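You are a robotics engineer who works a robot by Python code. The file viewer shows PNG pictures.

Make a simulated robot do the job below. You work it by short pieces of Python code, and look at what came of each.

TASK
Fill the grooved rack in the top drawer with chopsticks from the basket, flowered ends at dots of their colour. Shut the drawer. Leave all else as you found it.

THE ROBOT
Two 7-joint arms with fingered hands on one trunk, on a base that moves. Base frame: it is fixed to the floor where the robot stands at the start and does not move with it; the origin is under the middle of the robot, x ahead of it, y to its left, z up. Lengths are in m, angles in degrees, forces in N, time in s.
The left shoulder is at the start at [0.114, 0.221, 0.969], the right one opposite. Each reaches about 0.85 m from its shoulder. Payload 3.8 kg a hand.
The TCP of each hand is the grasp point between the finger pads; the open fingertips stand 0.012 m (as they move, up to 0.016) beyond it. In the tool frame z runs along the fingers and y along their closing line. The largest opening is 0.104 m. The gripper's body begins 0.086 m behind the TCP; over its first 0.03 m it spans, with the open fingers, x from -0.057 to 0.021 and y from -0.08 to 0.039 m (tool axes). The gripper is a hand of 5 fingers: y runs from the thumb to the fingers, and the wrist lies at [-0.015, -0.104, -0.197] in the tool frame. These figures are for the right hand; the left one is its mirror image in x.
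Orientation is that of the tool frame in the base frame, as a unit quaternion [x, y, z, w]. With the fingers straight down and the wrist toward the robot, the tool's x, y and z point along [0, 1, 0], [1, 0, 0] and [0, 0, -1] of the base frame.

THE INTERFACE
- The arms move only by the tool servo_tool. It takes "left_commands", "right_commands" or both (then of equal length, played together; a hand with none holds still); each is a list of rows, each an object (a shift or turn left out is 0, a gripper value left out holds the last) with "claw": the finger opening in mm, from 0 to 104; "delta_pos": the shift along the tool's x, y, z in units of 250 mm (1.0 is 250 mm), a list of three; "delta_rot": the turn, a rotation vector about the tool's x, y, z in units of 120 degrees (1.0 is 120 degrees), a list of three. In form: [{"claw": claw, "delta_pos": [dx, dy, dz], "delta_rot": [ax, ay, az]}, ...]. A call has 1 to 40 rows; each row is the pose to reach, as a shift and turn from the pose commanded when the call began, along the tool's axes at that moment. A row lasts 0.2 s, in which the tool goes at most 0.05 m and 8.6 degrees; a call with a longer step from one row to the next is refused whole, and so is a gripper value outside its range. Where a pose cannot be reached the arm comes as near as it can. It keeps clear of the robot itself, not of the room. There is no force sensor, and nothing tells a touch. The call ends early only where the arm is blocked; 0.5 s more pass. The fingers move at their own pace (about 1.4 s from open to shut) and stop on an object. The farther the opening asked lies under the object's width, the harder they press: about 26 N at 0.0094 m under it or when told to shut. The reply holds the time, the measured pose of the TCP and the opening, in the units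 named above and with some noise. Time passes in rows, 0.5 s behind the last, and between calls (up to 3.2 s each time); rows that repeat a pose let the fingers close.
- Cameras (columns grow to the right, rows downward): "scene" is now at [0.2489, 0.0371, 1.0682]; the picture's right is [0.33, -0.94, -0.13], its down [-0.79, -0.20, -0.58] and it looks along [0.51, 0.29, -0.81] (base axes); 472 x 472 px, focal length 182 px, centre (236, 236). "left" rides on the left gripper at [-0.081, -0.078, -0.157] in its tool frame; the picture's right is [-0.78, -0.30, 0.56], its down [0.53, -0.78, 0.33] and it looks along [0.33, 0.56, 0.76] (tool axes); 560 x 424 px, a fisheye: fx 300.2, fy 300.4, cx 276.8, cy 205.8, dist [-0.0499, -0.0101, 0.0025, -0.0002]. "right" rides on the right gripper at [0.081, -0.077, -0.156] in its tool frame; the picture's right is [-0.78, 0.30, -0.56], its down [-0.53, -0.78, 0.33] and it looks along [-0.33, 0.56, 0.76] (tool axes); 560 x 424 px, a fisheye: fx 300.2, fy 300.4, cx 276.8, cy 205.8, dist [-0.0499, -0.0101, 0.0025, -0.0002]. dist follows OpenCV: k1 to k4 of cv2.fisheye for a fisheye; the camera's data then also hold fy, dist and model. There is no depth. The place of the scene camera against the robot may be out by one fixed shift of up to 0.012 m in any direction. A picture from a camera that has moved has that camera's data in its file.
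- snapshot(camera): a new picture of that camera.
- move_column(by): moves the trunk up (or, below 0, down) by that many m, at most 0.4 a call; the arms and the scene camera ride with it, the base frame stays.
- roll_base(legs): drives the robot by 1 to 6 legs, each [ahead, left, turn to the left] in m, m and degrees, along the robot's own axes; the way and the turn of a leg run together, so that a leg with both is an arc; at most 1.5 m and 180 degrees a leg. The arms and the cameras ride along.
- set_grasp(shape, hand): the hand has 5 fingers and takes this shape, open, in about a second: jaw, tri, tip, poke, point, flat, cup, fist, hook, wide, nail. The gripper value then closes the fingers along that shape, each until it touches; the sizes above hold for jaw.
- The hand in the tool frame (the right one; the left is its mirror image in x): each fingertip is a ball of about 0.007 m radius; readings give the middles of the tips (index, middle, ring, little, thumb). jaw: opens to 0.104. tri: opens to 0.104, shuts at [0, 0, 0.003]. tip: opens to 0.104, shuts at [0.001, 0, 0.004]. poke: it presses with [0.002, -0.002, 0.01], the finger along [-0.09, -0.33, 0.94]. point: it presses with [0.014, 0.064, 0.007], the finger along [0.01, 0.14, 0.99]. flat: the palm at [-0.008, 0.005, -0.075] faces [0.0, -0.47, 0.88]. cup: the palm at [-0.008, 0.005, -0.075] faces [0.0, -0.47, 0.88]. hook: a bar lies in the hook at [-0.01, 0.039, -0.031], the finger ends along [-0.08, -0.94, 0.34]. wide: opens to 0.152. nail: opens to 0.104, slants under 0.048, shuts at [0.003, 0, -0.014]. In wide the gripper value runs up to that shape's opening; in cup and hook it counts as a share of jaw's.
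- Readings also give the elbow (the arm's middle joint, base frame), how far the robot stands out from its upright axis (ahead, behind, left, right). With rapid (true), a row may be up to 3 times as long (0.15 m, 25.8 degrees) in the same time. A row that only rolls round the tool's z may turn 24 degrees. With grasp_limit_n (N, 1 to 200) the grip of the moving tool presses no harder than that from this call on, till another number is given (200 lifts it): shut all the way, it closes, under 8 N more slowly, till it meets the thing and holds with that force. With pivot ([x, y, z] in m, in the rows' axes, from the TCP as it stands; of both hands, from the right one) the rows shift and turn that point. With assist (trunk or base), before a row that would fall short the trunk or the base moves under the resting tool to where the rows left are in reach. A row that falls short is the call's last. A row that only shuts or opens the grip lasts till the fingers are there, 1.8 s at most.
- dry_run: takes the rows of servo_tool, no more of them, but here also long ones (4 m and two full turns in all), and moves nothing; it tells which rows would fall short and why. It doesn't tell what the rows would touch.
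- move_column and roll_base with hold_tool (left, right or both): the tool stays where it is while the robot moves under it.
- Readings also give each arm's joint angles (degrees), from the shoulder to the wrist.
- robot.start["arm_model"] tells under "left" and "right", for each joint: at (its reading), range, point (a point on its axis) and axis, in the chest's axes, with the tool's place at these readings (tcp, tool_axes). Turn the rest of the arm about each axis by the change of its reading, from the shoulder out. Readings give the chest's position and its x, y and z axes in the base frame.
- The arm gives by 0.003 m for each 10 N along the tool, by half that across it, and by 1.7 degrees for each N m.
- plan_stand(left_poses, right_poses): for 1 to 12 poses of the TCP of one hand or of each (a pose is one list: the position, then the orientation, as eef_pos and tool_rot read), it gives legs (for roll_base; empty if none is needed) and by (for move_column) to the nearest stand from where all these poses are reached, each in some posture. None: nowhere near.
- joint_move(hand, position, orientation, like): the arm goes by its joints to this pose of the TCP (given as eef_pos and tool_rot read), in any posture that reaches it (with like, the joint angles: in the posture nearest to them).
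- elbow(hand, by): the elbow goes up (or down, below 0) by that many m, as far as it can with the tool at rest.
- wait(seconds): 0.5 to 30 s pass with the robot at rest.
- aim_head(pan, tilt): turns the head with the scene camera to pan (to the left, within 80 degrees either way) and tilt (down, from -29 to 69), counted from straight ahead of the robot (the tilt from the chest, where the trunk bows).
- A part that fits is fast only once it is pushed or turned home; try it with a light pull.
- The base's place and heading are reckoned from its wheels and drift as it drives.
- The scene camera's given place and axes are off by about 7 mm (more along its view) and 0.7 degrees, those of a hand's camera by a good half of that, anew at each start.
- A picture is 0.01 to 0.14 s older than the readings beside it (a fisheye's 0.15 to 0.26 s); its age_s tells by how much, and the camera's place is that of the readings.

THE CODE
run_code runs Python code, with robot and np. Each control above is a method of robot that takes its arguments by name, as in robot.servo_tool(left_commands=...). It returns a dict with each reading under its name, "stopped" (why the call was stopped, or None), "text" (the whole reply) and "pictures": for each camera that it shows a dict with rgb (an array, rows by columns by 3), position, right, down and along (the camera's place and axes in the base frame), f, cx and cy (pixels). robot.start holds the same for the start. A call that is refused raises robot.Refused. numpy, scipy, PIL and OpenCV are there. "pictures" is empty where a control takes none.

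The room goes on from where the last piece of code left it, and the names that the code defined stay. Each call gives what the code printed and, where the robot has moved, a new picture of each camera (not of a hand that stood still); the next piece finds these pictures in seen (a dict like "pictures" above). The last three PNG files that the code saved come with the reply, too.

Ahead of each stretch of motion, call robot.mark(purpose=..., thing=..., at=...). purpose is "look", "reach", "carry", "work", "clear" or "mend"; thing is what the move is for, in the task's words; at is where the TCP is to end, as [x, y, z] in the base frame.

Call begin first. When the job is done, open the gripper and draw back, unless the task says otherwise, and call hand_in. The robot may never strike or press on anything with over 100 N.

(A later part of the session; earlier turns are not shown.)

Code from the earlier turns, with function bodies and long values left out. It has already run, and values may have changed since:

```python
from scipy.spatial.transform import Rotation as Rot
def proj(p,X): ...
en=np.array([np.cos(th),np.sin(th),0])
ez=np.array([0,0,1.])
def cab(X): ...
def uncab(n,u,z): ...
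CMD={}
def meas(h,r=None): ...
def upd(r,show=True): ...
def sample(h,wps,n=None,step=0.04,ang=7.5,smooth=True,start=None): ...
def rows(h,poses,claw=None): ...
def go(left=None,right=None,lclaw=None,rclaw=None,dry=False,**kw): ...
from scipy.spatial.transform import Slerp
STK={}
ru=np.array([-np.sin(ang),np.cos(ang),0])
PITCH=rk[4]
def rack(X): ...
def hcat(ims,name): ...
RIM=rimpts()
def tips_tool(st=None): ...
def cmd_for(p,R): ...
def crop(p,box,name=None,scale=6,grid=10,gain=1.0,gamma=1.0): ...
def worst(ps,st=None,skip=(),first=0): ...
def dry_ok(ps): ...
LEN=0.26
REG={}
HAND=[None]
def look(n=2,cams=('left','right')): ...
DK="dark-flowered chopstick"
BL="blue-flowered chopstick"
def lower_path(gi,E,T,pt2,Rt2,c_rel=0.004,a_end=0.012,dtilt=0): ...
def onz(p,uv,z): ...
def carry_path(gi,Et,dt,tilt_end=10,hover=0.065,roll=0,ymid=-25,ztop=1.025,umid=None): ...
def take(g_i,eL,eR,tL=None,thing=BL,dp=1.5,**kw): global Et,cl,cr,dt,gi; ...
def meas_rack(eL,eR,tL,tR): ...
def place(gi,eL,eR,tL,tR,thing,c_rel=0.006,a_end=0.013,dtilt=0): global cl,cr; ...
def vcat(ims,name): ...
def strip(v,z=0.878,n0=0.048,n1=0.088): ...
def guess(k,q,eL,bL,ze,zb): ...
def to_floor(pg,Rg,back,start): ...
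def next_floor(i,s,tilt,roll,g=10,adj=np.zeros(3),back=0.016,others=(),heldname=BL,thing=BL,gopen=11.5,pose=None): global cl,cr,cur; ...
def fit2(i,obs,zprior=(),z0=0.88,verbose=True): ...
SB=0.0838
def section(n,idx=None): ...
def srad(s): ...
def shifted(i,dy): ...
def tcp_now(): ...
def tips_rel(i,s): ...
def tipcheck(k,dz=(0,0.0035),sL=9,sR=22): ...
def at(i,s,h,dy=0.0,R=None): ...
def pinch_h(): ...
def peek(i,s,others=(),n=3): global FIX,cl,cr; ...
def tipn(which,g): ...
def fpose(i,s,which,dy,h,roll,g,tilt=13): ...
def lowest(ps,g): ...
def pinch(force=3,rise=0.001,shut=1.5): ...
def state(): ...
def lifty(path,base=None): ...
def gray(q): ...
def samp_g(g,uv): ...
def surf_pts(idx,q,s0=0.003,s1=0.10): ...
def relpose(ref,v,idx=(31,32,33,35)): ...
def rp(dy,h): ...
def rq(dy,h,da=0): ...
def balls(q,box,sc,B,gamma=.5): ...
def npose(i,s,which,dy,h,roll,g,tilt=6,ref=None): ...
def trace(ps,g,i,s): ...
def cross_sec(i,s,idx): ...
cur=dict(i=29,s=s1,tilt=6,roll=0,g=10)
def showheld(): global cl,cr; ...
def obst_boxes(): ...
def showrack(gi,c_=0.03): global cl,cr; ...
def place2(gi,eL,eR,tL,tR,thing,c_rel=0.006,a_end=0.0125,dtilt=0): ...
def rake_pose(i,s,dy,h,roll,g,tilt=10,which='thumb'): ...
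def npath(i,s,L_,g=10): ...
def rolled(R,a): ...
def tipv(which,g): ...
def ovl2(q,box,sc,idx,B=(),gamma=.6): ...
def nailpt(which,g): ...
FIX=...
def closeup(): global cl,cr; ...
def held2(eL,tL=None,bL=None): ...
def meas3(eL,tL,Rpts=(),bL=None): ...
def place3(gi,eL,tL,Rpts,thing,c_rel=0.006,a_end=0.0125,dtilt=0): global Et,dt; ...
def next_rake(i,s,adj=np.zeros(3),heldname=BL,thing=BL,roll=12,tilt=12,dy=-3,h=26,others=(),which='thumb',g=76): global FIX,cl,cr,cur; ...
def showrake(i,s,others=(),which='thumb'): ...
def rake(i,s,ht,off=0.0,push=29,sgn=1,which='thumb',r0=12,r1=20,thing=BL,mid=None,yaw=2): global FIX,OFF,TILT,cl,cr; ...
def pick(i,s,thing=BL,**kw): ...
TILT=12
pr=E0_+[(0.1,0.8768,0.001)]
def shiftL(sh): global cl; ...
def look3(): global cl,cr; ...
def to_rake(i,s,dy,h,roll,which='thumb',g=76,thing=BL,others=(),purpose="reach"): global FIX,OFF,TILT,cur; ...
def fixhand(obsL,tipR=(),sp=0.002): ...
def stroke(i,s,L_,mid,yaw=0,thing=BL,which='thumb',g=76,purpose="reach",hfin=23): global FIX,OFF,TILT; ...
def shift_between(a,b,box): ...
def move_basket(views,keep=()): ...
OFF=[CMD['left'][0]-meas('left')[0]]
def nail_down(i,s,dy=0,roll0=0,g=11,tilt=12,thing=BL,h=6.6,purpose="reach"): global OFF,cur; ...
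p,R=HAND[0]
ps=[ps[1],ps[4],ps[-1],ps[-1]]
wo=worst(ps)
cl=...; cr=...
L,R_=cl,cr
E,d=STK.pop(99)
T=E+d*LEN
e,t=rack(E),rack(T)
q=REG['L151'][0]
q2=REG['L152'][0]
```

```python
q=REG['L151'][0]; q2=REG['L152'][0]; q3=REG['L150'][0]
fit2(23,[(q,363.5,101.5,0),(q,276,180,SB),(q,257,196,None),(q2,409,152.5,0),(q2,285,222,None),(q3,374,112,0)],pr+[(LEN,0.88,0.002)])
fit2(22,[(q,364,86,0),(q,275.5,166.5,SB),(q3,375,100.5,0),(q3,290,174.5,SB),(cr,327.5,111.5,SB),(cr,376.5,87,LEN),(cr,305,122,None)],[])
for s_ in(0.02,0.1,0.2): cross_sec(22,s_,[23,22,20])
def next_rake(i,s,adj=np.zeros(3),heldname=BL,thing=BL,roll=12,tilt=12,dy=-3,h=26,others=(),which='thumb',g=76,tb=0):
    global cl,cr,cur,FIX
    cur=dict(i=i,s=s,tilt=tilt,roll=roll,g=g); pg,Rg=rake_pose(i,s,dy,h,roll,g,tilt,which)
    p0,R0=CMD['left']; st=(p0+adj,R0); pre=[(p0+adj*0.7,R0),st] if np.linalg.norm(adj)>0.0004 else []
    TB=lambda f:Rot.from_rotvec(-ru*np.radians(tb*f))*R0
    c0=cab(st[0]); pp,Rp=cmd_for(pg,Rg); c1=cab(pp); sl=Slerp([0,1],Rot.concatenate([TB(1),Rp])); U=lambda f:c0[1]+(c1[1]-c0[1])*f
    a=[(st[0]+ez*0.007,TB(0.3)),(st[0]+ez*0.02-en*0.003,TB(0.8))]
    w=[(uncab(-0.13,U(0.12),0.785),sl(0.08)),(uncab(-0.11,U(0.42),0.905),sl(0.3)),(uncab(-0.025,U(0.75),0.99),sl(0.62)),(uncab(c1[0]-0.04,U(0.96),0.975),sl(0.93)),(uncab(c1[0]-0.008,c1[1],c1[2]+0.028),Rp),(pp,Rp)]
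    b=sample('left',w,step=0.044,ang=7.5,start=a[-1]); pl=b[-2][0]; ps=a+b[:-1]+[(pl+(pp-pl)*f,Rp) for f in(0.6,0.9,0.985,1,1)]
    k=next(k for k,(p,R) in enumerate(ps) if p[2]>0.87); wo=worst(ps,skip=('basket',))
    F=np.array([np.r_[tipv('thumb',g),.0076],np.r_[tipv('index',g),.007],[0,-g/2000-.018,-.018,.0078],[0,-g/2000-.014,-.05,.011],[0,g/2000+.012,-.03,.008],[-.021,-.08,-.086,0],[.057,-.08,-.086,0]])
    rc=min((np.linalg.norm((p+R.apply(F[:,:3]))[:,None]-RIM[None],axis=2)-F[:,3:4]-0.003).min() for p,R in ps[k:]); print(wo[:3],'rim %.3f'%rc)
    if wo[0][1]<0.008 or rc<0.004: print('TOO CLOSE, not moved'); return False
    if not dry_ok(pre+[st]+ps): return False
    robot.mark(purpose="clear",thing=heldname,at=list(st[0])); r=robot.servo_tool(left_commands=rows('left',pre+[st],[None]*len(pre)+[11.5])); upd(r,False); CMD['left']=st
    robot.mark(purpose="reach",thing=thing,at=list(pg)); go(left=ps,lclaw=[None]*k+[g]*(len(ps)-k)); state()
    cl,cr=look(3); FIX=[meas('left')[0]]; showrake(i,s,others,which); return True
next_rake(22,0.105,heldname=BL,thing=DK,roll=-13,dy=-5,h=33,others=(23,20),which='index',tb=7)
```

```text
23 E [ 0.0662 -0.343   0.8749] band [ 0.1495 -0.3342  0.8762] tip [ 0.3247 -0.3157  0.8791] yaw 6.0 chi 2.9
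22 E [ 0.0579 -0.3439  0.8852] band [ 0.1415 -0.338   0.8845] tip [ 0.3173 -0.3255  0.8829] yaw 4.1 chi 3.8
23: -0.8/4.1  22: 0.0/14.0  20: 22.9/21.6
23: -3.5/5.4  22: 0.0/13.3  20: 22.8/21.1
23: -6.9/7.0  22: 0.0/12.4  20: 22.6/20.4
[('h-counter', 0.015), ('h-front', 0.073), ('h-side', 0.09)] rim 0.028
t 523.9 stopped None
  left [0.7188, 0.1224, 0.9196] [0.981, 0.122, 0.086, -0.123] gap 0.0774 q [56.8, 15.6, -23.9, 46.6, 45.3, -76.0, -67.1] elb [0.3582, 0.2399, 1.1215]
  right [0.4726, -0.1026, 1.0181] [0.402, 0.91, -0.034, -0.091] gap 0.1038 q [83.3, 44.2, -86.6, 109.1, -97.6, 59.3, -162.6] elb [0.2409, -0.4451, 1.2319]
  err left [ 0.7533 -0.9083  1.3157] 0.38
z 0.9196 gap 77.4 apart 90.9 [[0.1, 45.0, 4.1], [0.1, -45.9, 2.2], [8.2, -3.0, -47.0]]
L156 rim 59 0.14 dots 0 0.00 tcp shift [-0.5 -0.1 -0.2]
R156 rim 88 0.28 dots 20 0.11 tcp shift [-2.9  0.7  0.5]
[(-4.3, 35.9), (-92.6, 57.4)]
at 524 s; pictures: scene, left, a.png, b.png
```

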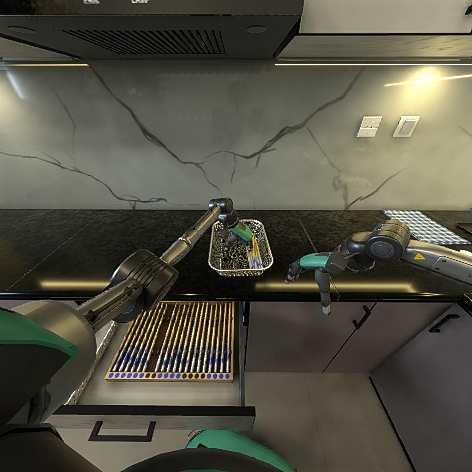

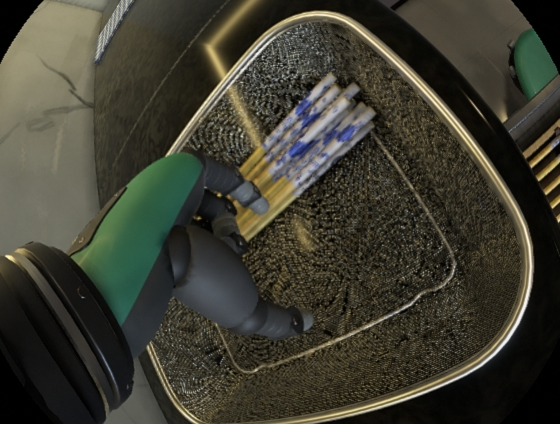

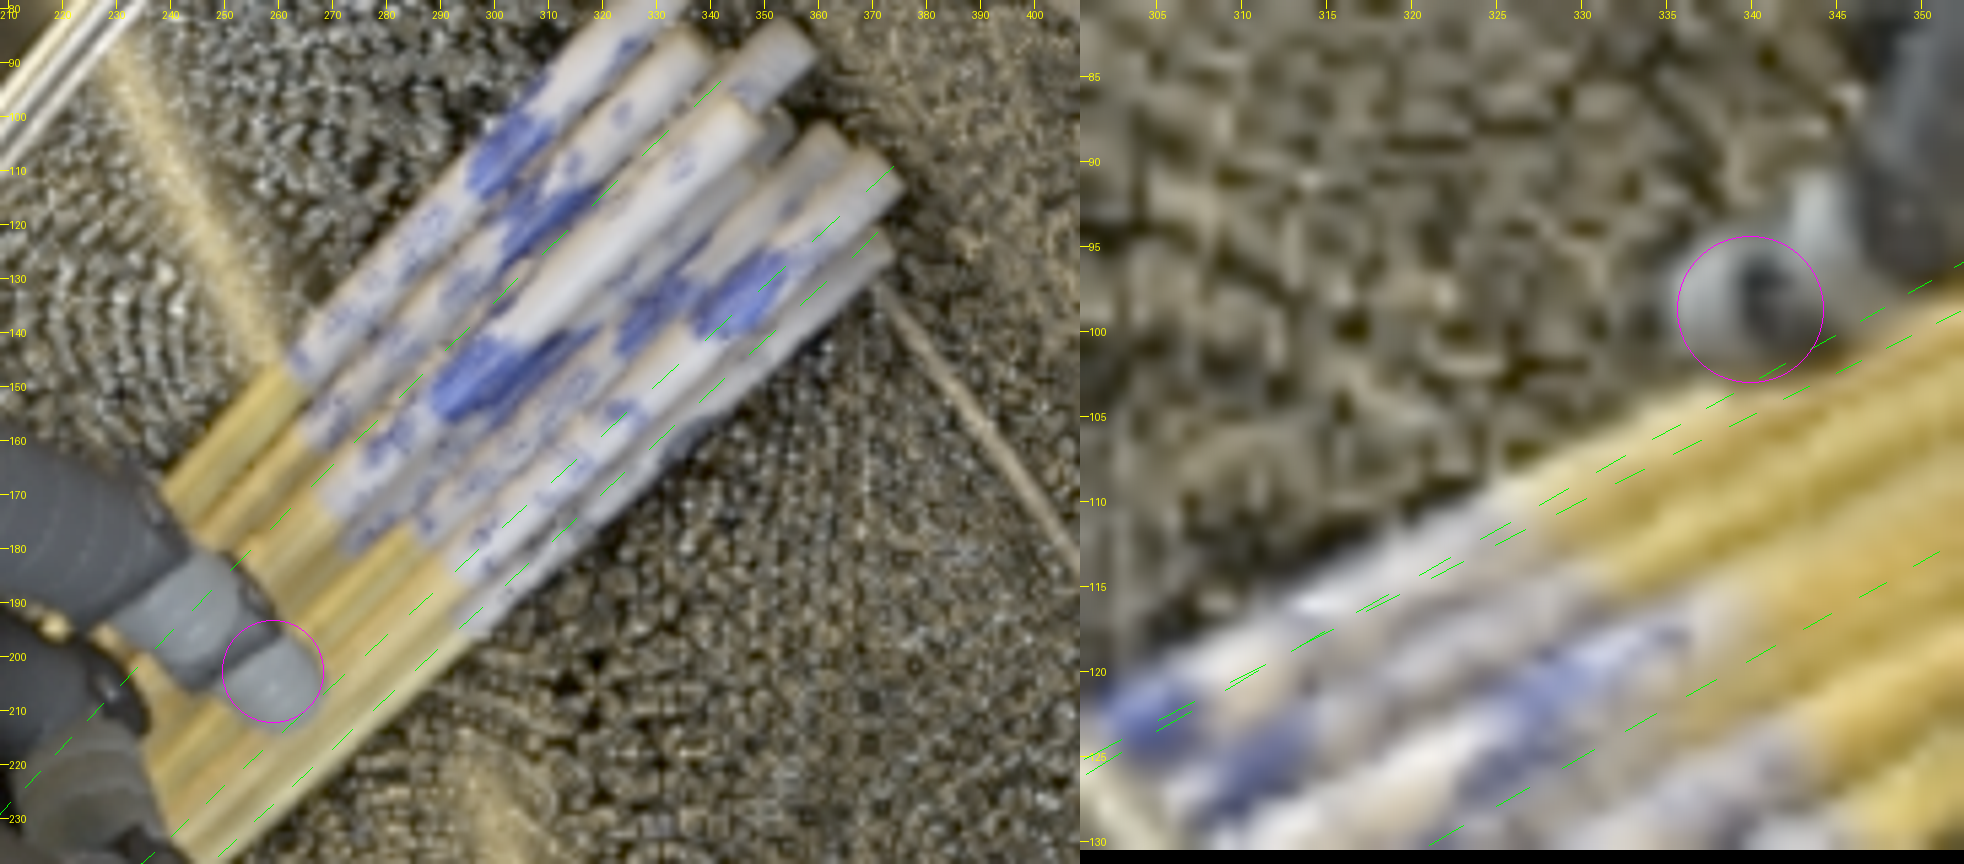

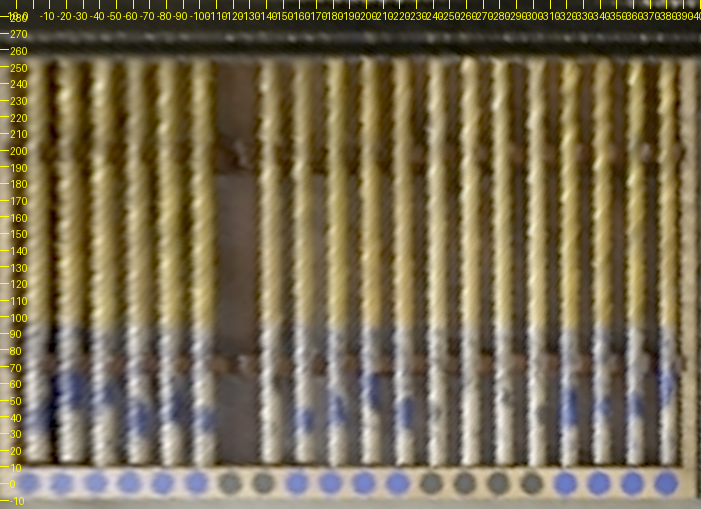

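```python
def touch(i,s,L_,which='index',g=76,thing=DK,purpose="reach",others=()):
    global OFF,FIX,TILT
    OFF=[CMD['left'][0]-meas('left')[0]]; TILT=12
    ps=npath(i,s,[(which,dy,h,ro) for dy,h,ro in L_],g)
    if not dry_ok(ps): return
    robot.mark(purpose=purpose,thing=thing,at=list(ps[-1][0])); go(left=ps); state(); look3(); FIX=[meas('left')[0]]
    hcat([crop(cl,(225,60,400,240),None,5.6,10,gamma=.6),crop(cr,(285,70,395,150),None,8.5,5,gamma=.6)],'a.png')
L_=[(-4.5,27,-13),(-4.8,23,-13),(-4.5,20.5,-13),(-1.5,20.6,-13),(1.5,20,-13),(4,19.3,-13),(5,19.8,-13),(4,25,-13),(-3,30,-13),(-7,30,-13),(-7,30,-13)]
touch(22,0.105,L_)
```

```text
t 526.3 stopped None
  left [0.7181, 0.1277, 0.9141] [0.98, 0.123, 0.091, -0.126] gap 0.0754 q [56.0, 16.0, -23.9, 47.2, 44.9, -75.4, -67.3] elb [0.3532, 0.2409, 1.1211]
  right [0.4726, -0.1025, 1.0181] [0.402, 0.91, -0.034, -0.091] gap 0.1038 q [83.3, 44.2, -86.6, 109.1, -97.6, 59.3, -162.6] elb [0.2409, -0.4451, 1.2319]
  err left [1.4781 1.7955 1.3578] 0.38
z 0.9141 gap 75.4 apart 91.8 [[0.1, 45.9, 4.3], [0.1, -45.9, 2.2], [8.2, -3.0, -47.0]]
L157 rim 57 0.16 dots 0 0.00 tcp shift [-1.  -1.9  0.5]
R157 rim 88 0.32 dots 20 0.10 tcp shift [-2.9  0.8  0.5]
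at 526 s; pictures: scene, left, a.png
```

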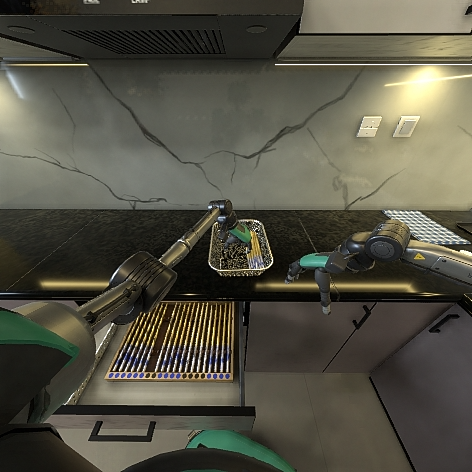

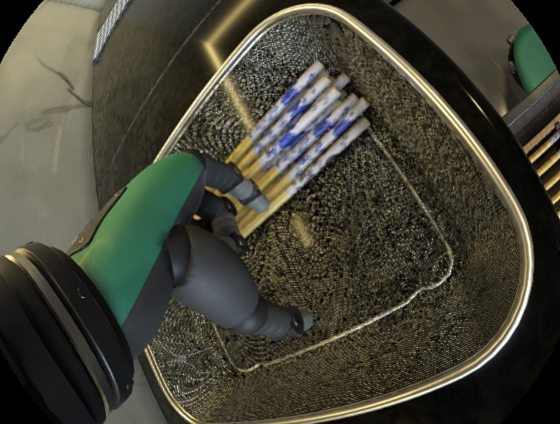

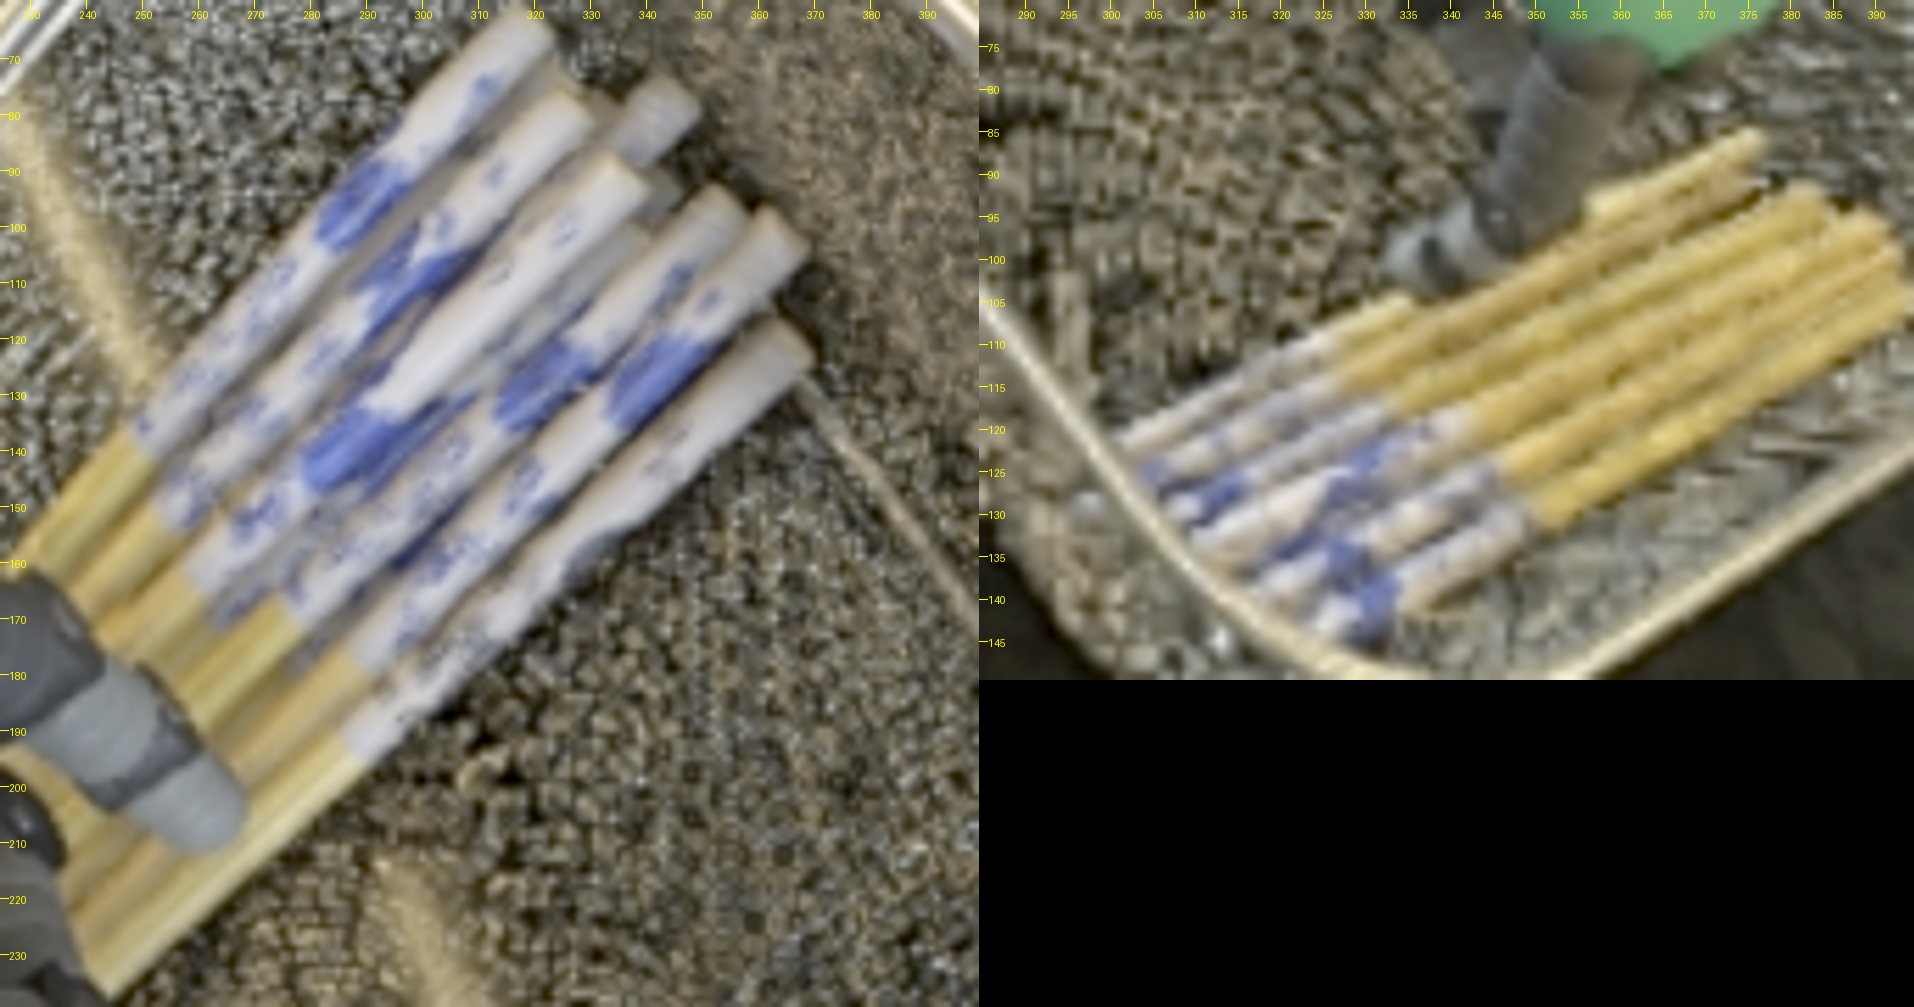

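```python
L,R_=cl,cr
fit2(23,[(L,366.5,119.5,0),(L,288.5,193,SB),(L,243,233,None),(R_,325,110.5,SB),(R_,376.5,85.5,LEN),(R_,305,119.5,None)],pr)
fit2(22,[(L,365.5,100,0),(L,289,178,SB),(L,268,196,None),(R_,327,114.3,SB),(R_,375.5,89.5,LEN),(R_,306,124.5,None)],[])
fit2(21,[(L,356,96,0),(L,276.5,168,SB),(L,260,184,None),(R_,332.5,118,SB),(R_,383,92,LEN),(R_,311,128.5,None)],[])
for s_ in(0.02,0.05,0.09,0.14,0.2): cross_sec(23,s_,[23,22,21])
print(tips_rel(23,0.09))
hcat([ovl2(cl,(225,80,400,255),5.4,(23,22,21),[]),ovl2(cr,(295,70,390,135),10,(23,22,21),[(x,0.007) for x in tips_tool()[:2]])],'a.png')
```

```text
23 E [ 0.0659 -0.3375  0.8754] band [ 0.1495 -0.3321  0.8769] tip [ 0.3253 -0.3207  0.8801] yaw 3.7 chi 3.5
22 E [ 0.0576 -0.3469  0.883 ] band [ 0.1412 -0.3407  0.8811] tip [ 0.3169 -0.3276  0.8772] yaw 4.3 chi 1.8
21 E [ 0.061  -0.3554  0.8829] band [ 0.1446 -0.3509  0.8842] tip [ 0.3206 -0.3415  0.8868] yaw 3.1 chi 2.7
23: 0.0/4.7  22: 8.6/11.4  21: 17.9/12.3
23: -0.0/5.3  22: 8.3/10.7  21: 18.2/12.7
23: -0.0/6.0  22: 7.9/9.8  21: 18.6/13.3
23: 0.0/6.9  22: 7.4/8.7  21: 19.2/14.1
23: -0.0/8.0  22: 6.8/7.4  21: 19.8/15.0
[(-1.3, 29.4), (-90.5, 51.5)]
at 526 s; pictures: a.png
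```

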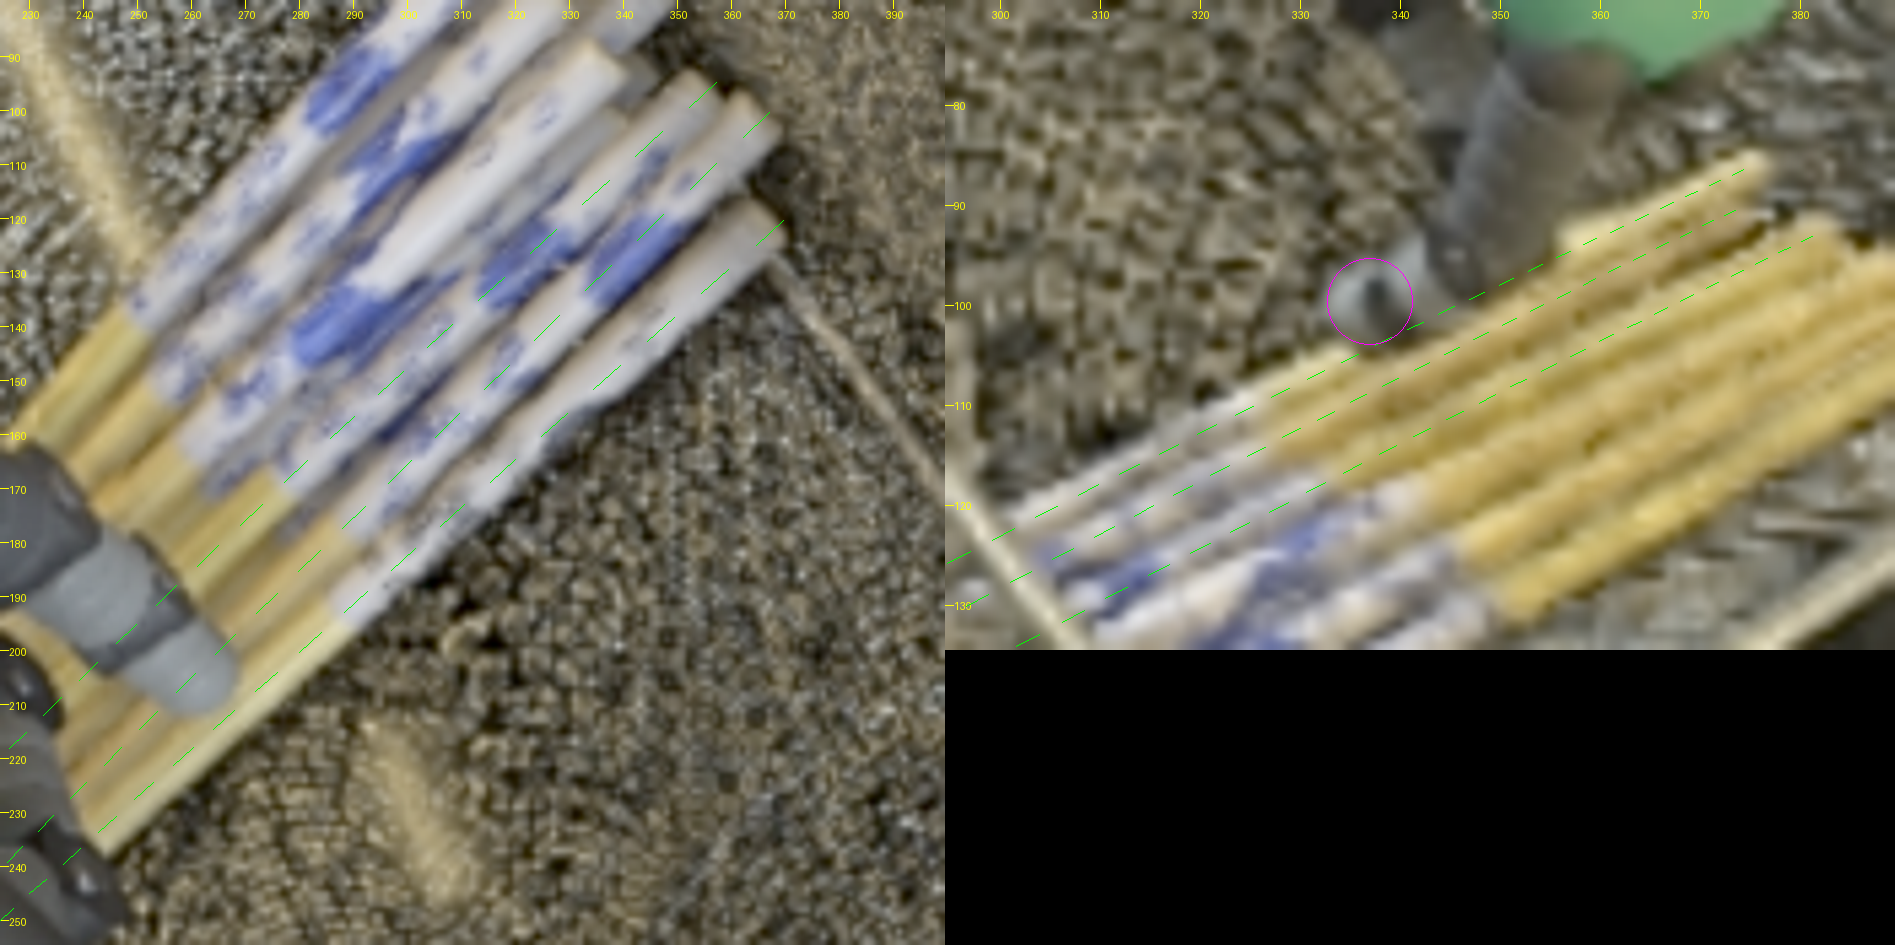

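```python
L_=[(-1.6,23,-13),(-1.6,17.5,-13),(-1.8,13.8,-13),(-6,13.8,-13),(-11,13.2,-13),(-15,12.3,-13),(-16.5,18.5,-13),(-10,23,-13),(-2,23,-13),(-1,23,-13)]
touch(23,0.09,L_)
```

```text
t 528.5 stopped None
  left [0.7121, 0.1223, 0.9075] [0.981, 0.117, 0.081, -0.13] gap 0.0755 q [55.4, 15.6, -24.2, 47.5, 44.8, -76.2, -67.0] elb [0.3525, 0.2374, 1.1142]
  right [0.4726, -0.1026, 1.0181] [0.402, 0.91, -0.034, -0.091] gap 0.1038 q [83.3, 44.2, -86.6, 109.1, -97.6, 59.3, -162.6] elb [0.2409, -0.4451, 1.2319]
  err left [ 1.9009 -0.8229  1.2885] 0.19
z 0.9075 gap 75.5 apart 90.7 [[0.0, 44.8, 3.9], [0.1, -45.9, 2.2], [8.2, -3.0, -47.0]]
L158 rim 45 0.18 dots 0 0.00 tcp shift [-1.3  0.9  1.3]
R158 rim 91 0.37 dots 20 0.12 tcp shift [-2.9  0.7  0.4]
at 529 s; pictures: scene, left, a.png
```

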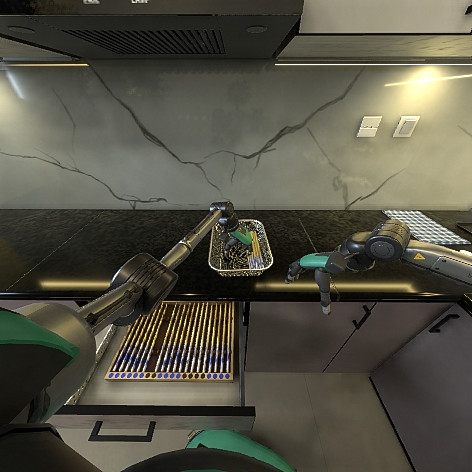

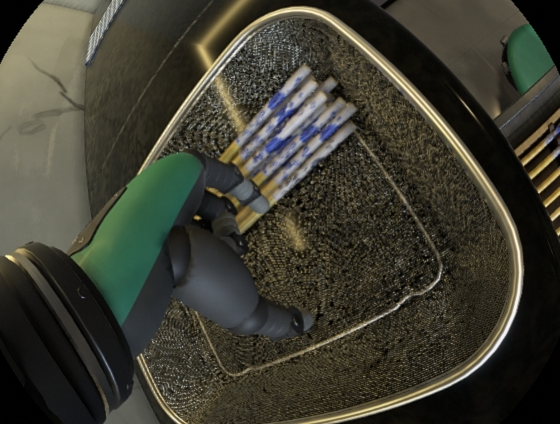

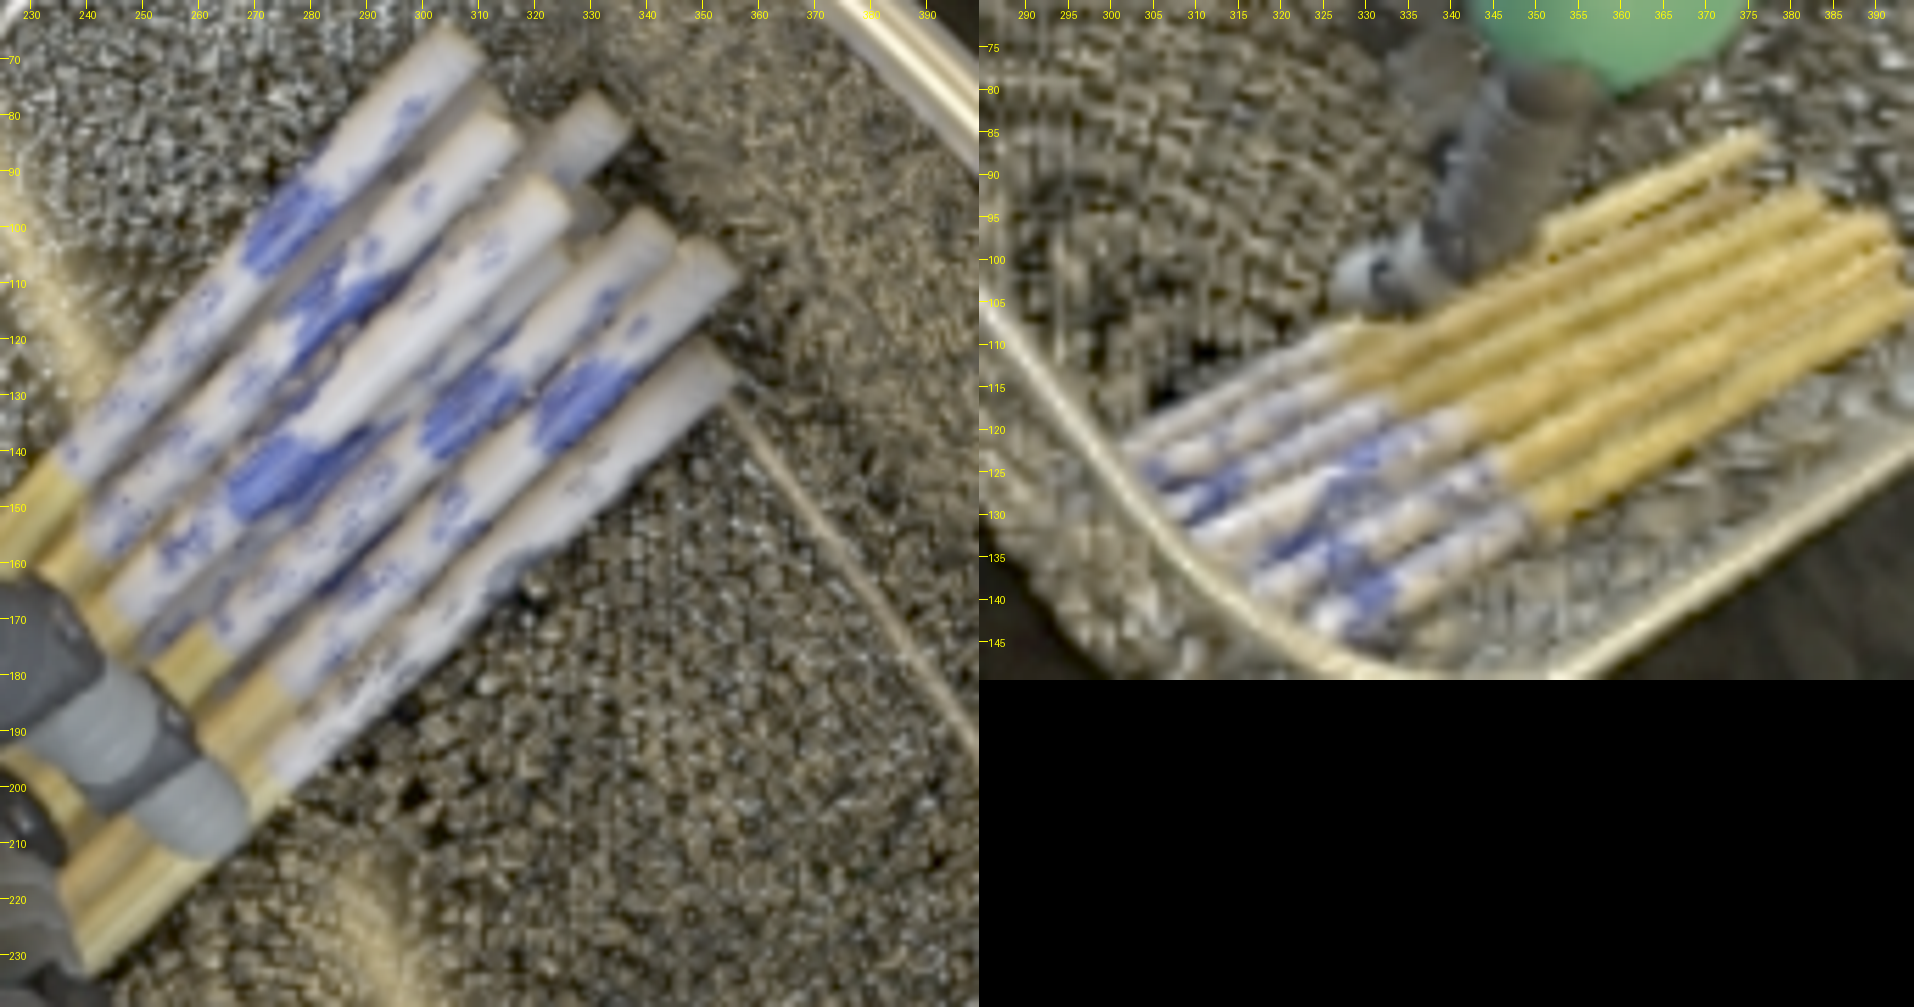

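```python
L,R_=cl,cr; L2=REG['L157'][0]
print(tips_rel(23,0.09))
fit2(23,[(L,353,123,0),(L,275,198.5,SB),(L,240,229,None),(L2,366.5,119.5,0),(L2,288.5,193,SB),(L2,243,233,None),(R_,325.5,110.3,SB),(R_,376.5,85.5,LEN),(R_,305,120,None),(R_,355,96,None)],[])
fit2(22,[(L,353.5,104.5,0),(L,275.5,182,SB),(L2,365.5,100,0),(L2,289,178,SB),(L2,268,196,None),(R_,327,114.3,SB),(R_,374.5,91.5,LEN),(R_,306,124.5,None)],[])
for s_ in(0.02,0.05,0.09,0.14,0.2): cross_sec(23,s_,[23,22,21])
print(tips_rel(23,0.09))
hcat([ovl2(cl,(225,80,400,255),5.4,(23,22,21),[(tips_tool()[0],0.007)]),ovl2(cr,(305,80,365,125),16,(23,22,21),[(x,0.007) for x in tips_tool()[:2]])],'a.png')
```

```text
[(-2.7, 23.2), (-90.5, 45.9)]
23 E [ 0.0668 -0.3385  0.8757] band [ 0.1504 -0.3329  0.8768] tip [ 0.3262 -0.321   0.879 ] yaw 3.8 chi 3.3
22 E [ 0.0581 -0.3467  0.8839] band [ 0.1416 -0.3413  0.88  ] tip [ 0.3173 -0.3298  0.8718] yaw 3.7 chi 1.6
23: -0.0/5.0  22: 7.7/11.6  21: 16.8/12.3
23: 0.0/5.4  22: 7.7/10.2  21: 17.3/12.7
23: 0.0/5.9  22: 7.8/8.3  21: 17.8/13.4
23: 0.0/6.5  22: 7.9/5.9  21: 18.5/14.1
23: -0.0/7.3  22: 8.0/3.1  21: 19.3/15.0
[(-3.5, 23.2), (-91.3, 45.9)]
at 529 s; pictures: a.png
```

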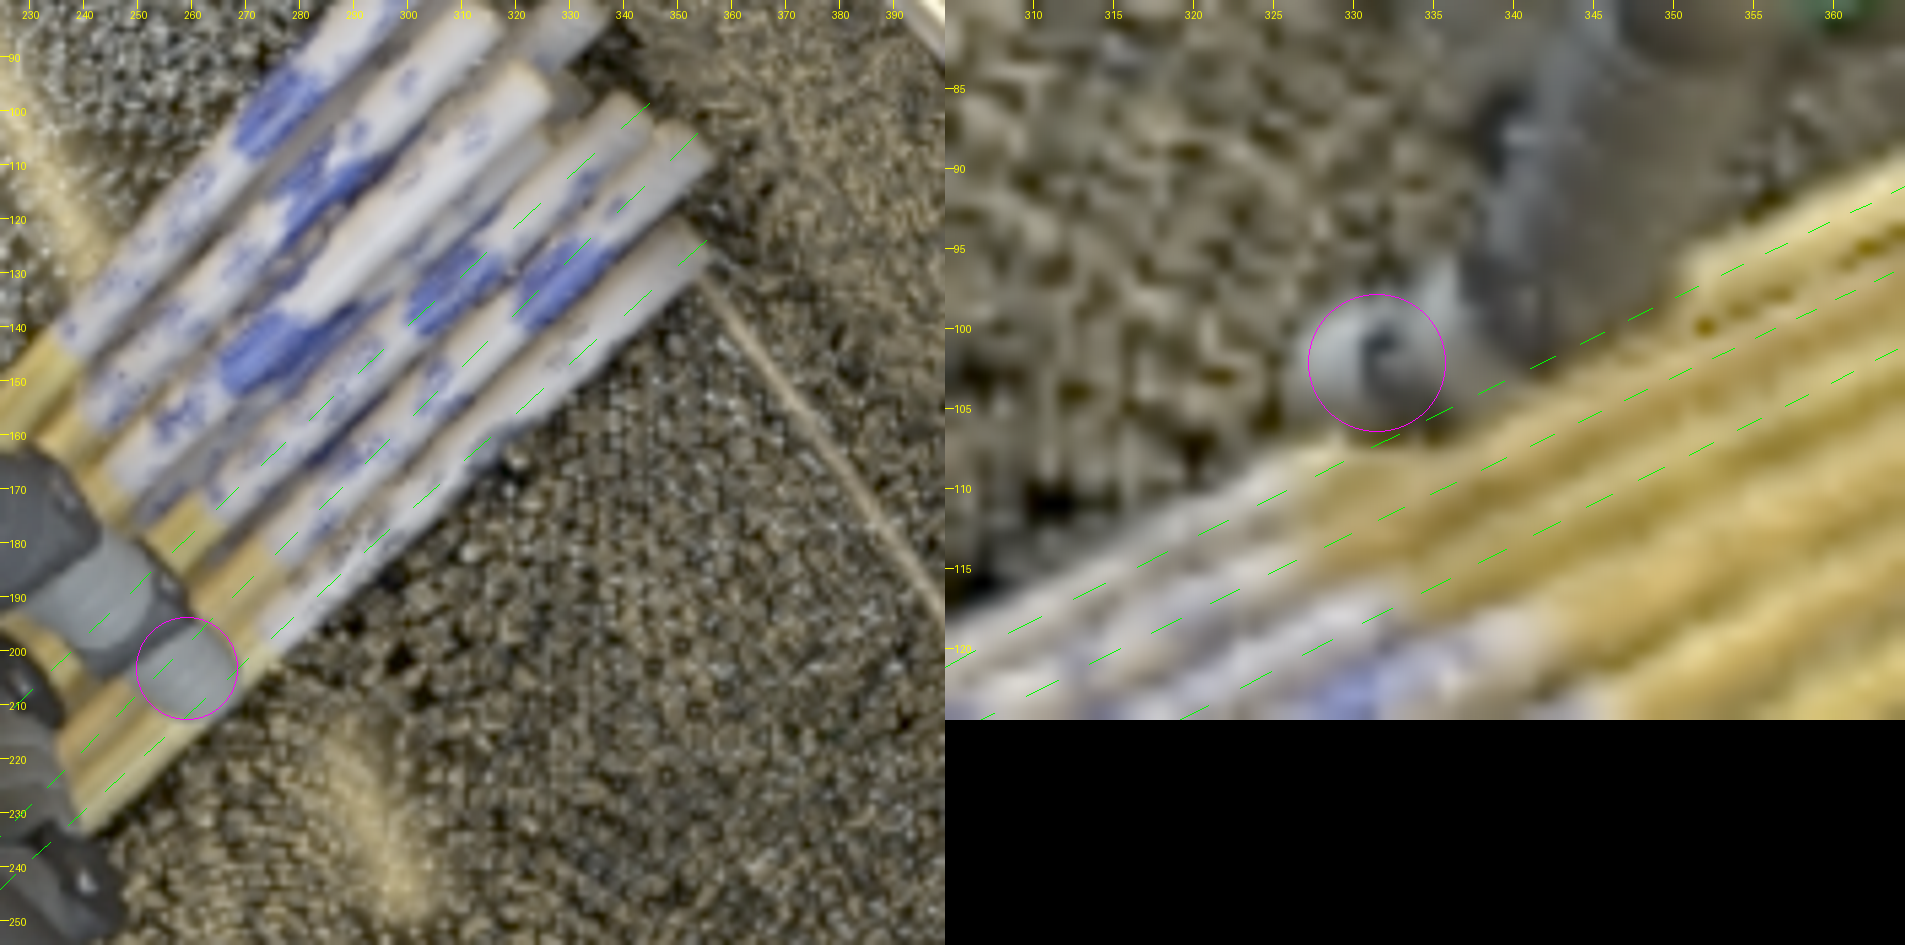

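```python
L_=[(1.5,22,-13),(2.5,17.5,-13),(2,14.2,-13),(-2,13.5,-13),(-7,13.4,-13),(-12,12.8,-13),(-16.5,12,-13),(-18,18.5,-13),(-10,23,-13),(-1,23,-13),(0.5,23,-13)]
touch(23,0.09,L_,purpose="mend")
```

```text
t 531.1 stopped None
  left [0.713, 0.1202, 0.9068] [0.981, 0.118, 0.085, -0.127] gap 0.0756 q [55.5, 15.2, -24.1, 47.2, 44.7, -75.4, -67.2] elb [0.3511, 0.2353, 1.1171]
  right [0.4727, -0.1023, 1.0182] [0.402, 0.91, -0.034, -0.091] gap 0.1038 q [83.3, 44.2, -86.6, 109.1, -97.6, 59.3, -162.6] elb [0.2409, -0.4451, 1.2319]
  err left [0.9168 0.1024 0.9074] 0.17
z 0.9068 gap 75.6 apart 90.7 [[0.0, 44.8, 3.9], [0.1, -45.9, 2.2], [8.2, -3.0, -47.0]]
L159 rim 46 0.19 dots 0 0.00 tcp shift [-1.5  0.2 -0.2]
R159 rim 90 0.35 dots 20 0.13 tcp shift [-3.   0.3  0.6]
at 531 s; pictures: scene, left, a.png
```

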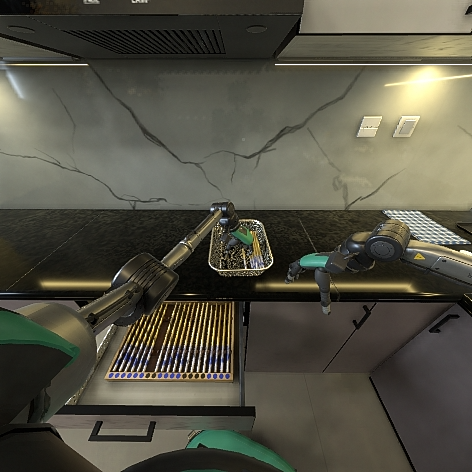

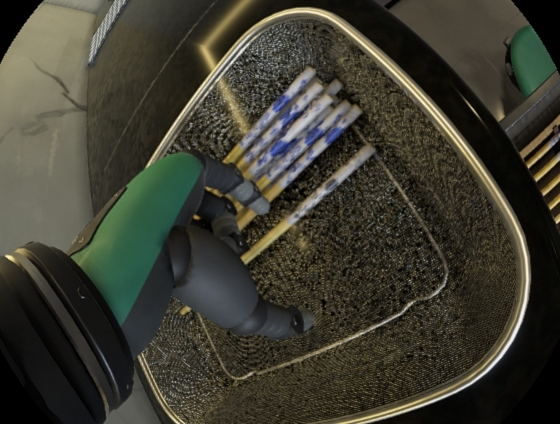

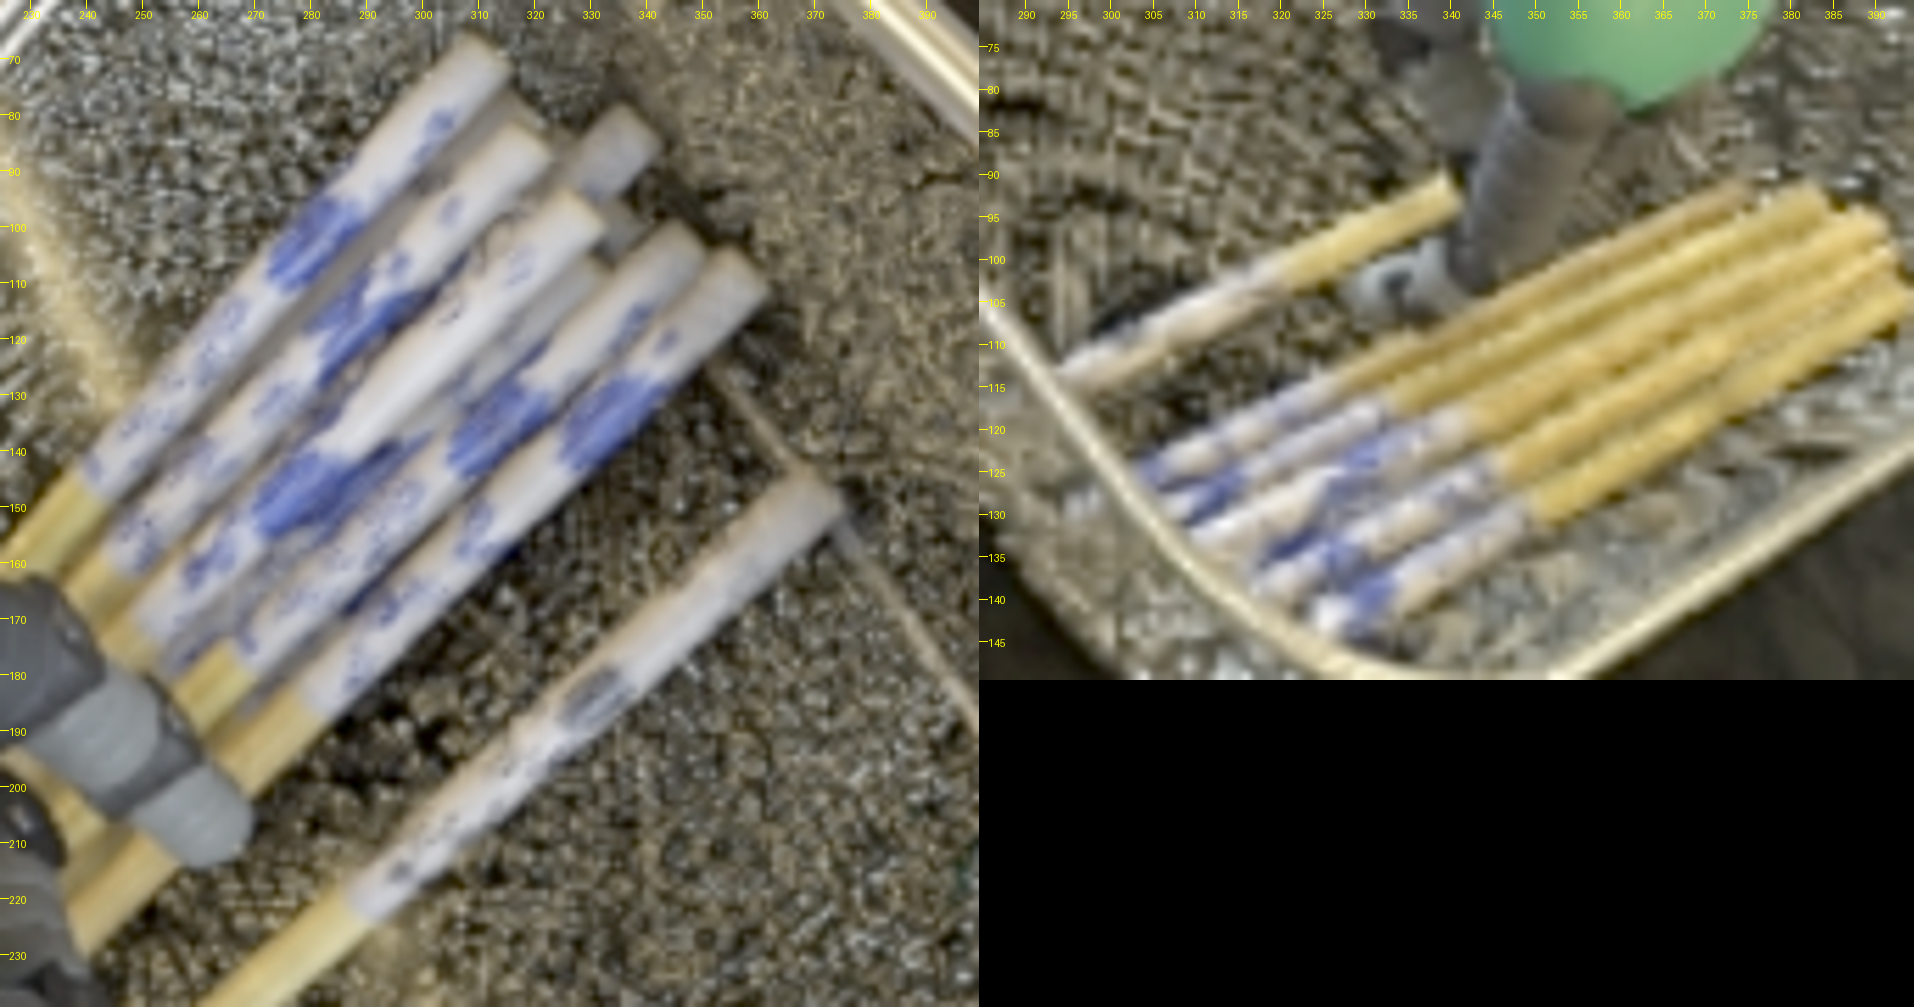

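```python
L,R_=cl,cr
fit2(23,[(L,371.5,146,0),(L,288.5,220.5,SB),(L,250,255,None),(L,181,312.5,LEN),(R_,320.5,102,SB),(R_,297,113.3,None),(R_,338,93,None)],[(0.1,0.8762,0.0015)])
for s_ in(0.02,0.09,0.14): cross_sec(23,s_,[23,22,21])
print(tips_rel(23,0.09)); E,d=STK[23]; ht=((E+d*0.09)[2]-0.871)*1000; print(ht)
```

```text
23 E [ 0.0678 -0.3228  0.8741] band [ 0.1512 -0.3154  0.8761] tip [ 0.3267 -0.2998  0.8804] yaw 5.1 chi 1.8
23: 0.0/3.6  22: 23.7/11.4  21: 32.9/12.3
23: 0.0/5.3  22: 25.3/8.2  21: 35.3/13.4
23: 0.0/6.5  22: 26.5/5.8  21: 37.1/14.2
[(18.8, 23.2), (-69.1, 45.4)]
5.253267890085067
at 531 s; pictures: none, as the robot has not moved
```

```python
L_=[(14,18,-13),(12,12,-13),(9,9.6,-13),(2,9.3,-14),(-7,9.3,-15),(-13,9.3,-16),(-14.5,11,-16),(-13.5,18,-16)]
stroke(23,0.092,L_,mid=-25,yaw=2,thing=DK,which='index')
```

```text
t 534.8 stopped None
  left [0.7211, 0.1229, 0.881] [0.982, 0.16, 0.102, -0.016] gap 0.0118 q [50.0, 16.3, -15.9, 45.7, 53.4, -66.8, -74.1] elb [0.3368, 0.2457, 1.0964]
  right [0.4726, -0.1026, 1.0181] [0.402, 0.91, -0.034, -0.091] gap 0.1038 q [83.3, 44.2, -86.6, 109.1, -97.6, 59.3, -162.6] elb [0.2409, -0.4451, 1.2319]
  err left [-0.3326 -0.621   2.4857] 0.24
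z 0.8810 gap 11.8 apart 26.7 [[-3.3, 12.0, -13.9], [-1.8, -14.6, -15.0], [8.7, -3.6, -46.8]]
L160 rim 10 0.11 dots 0 0.00 tcp shift [-0.5 -1.8  0.5]
R160 rim 90 0.29 dots 20 0.12 tcp shift [-2.9  0.7  0.4]
at 535 s; pictures: scene, left, a.png
```

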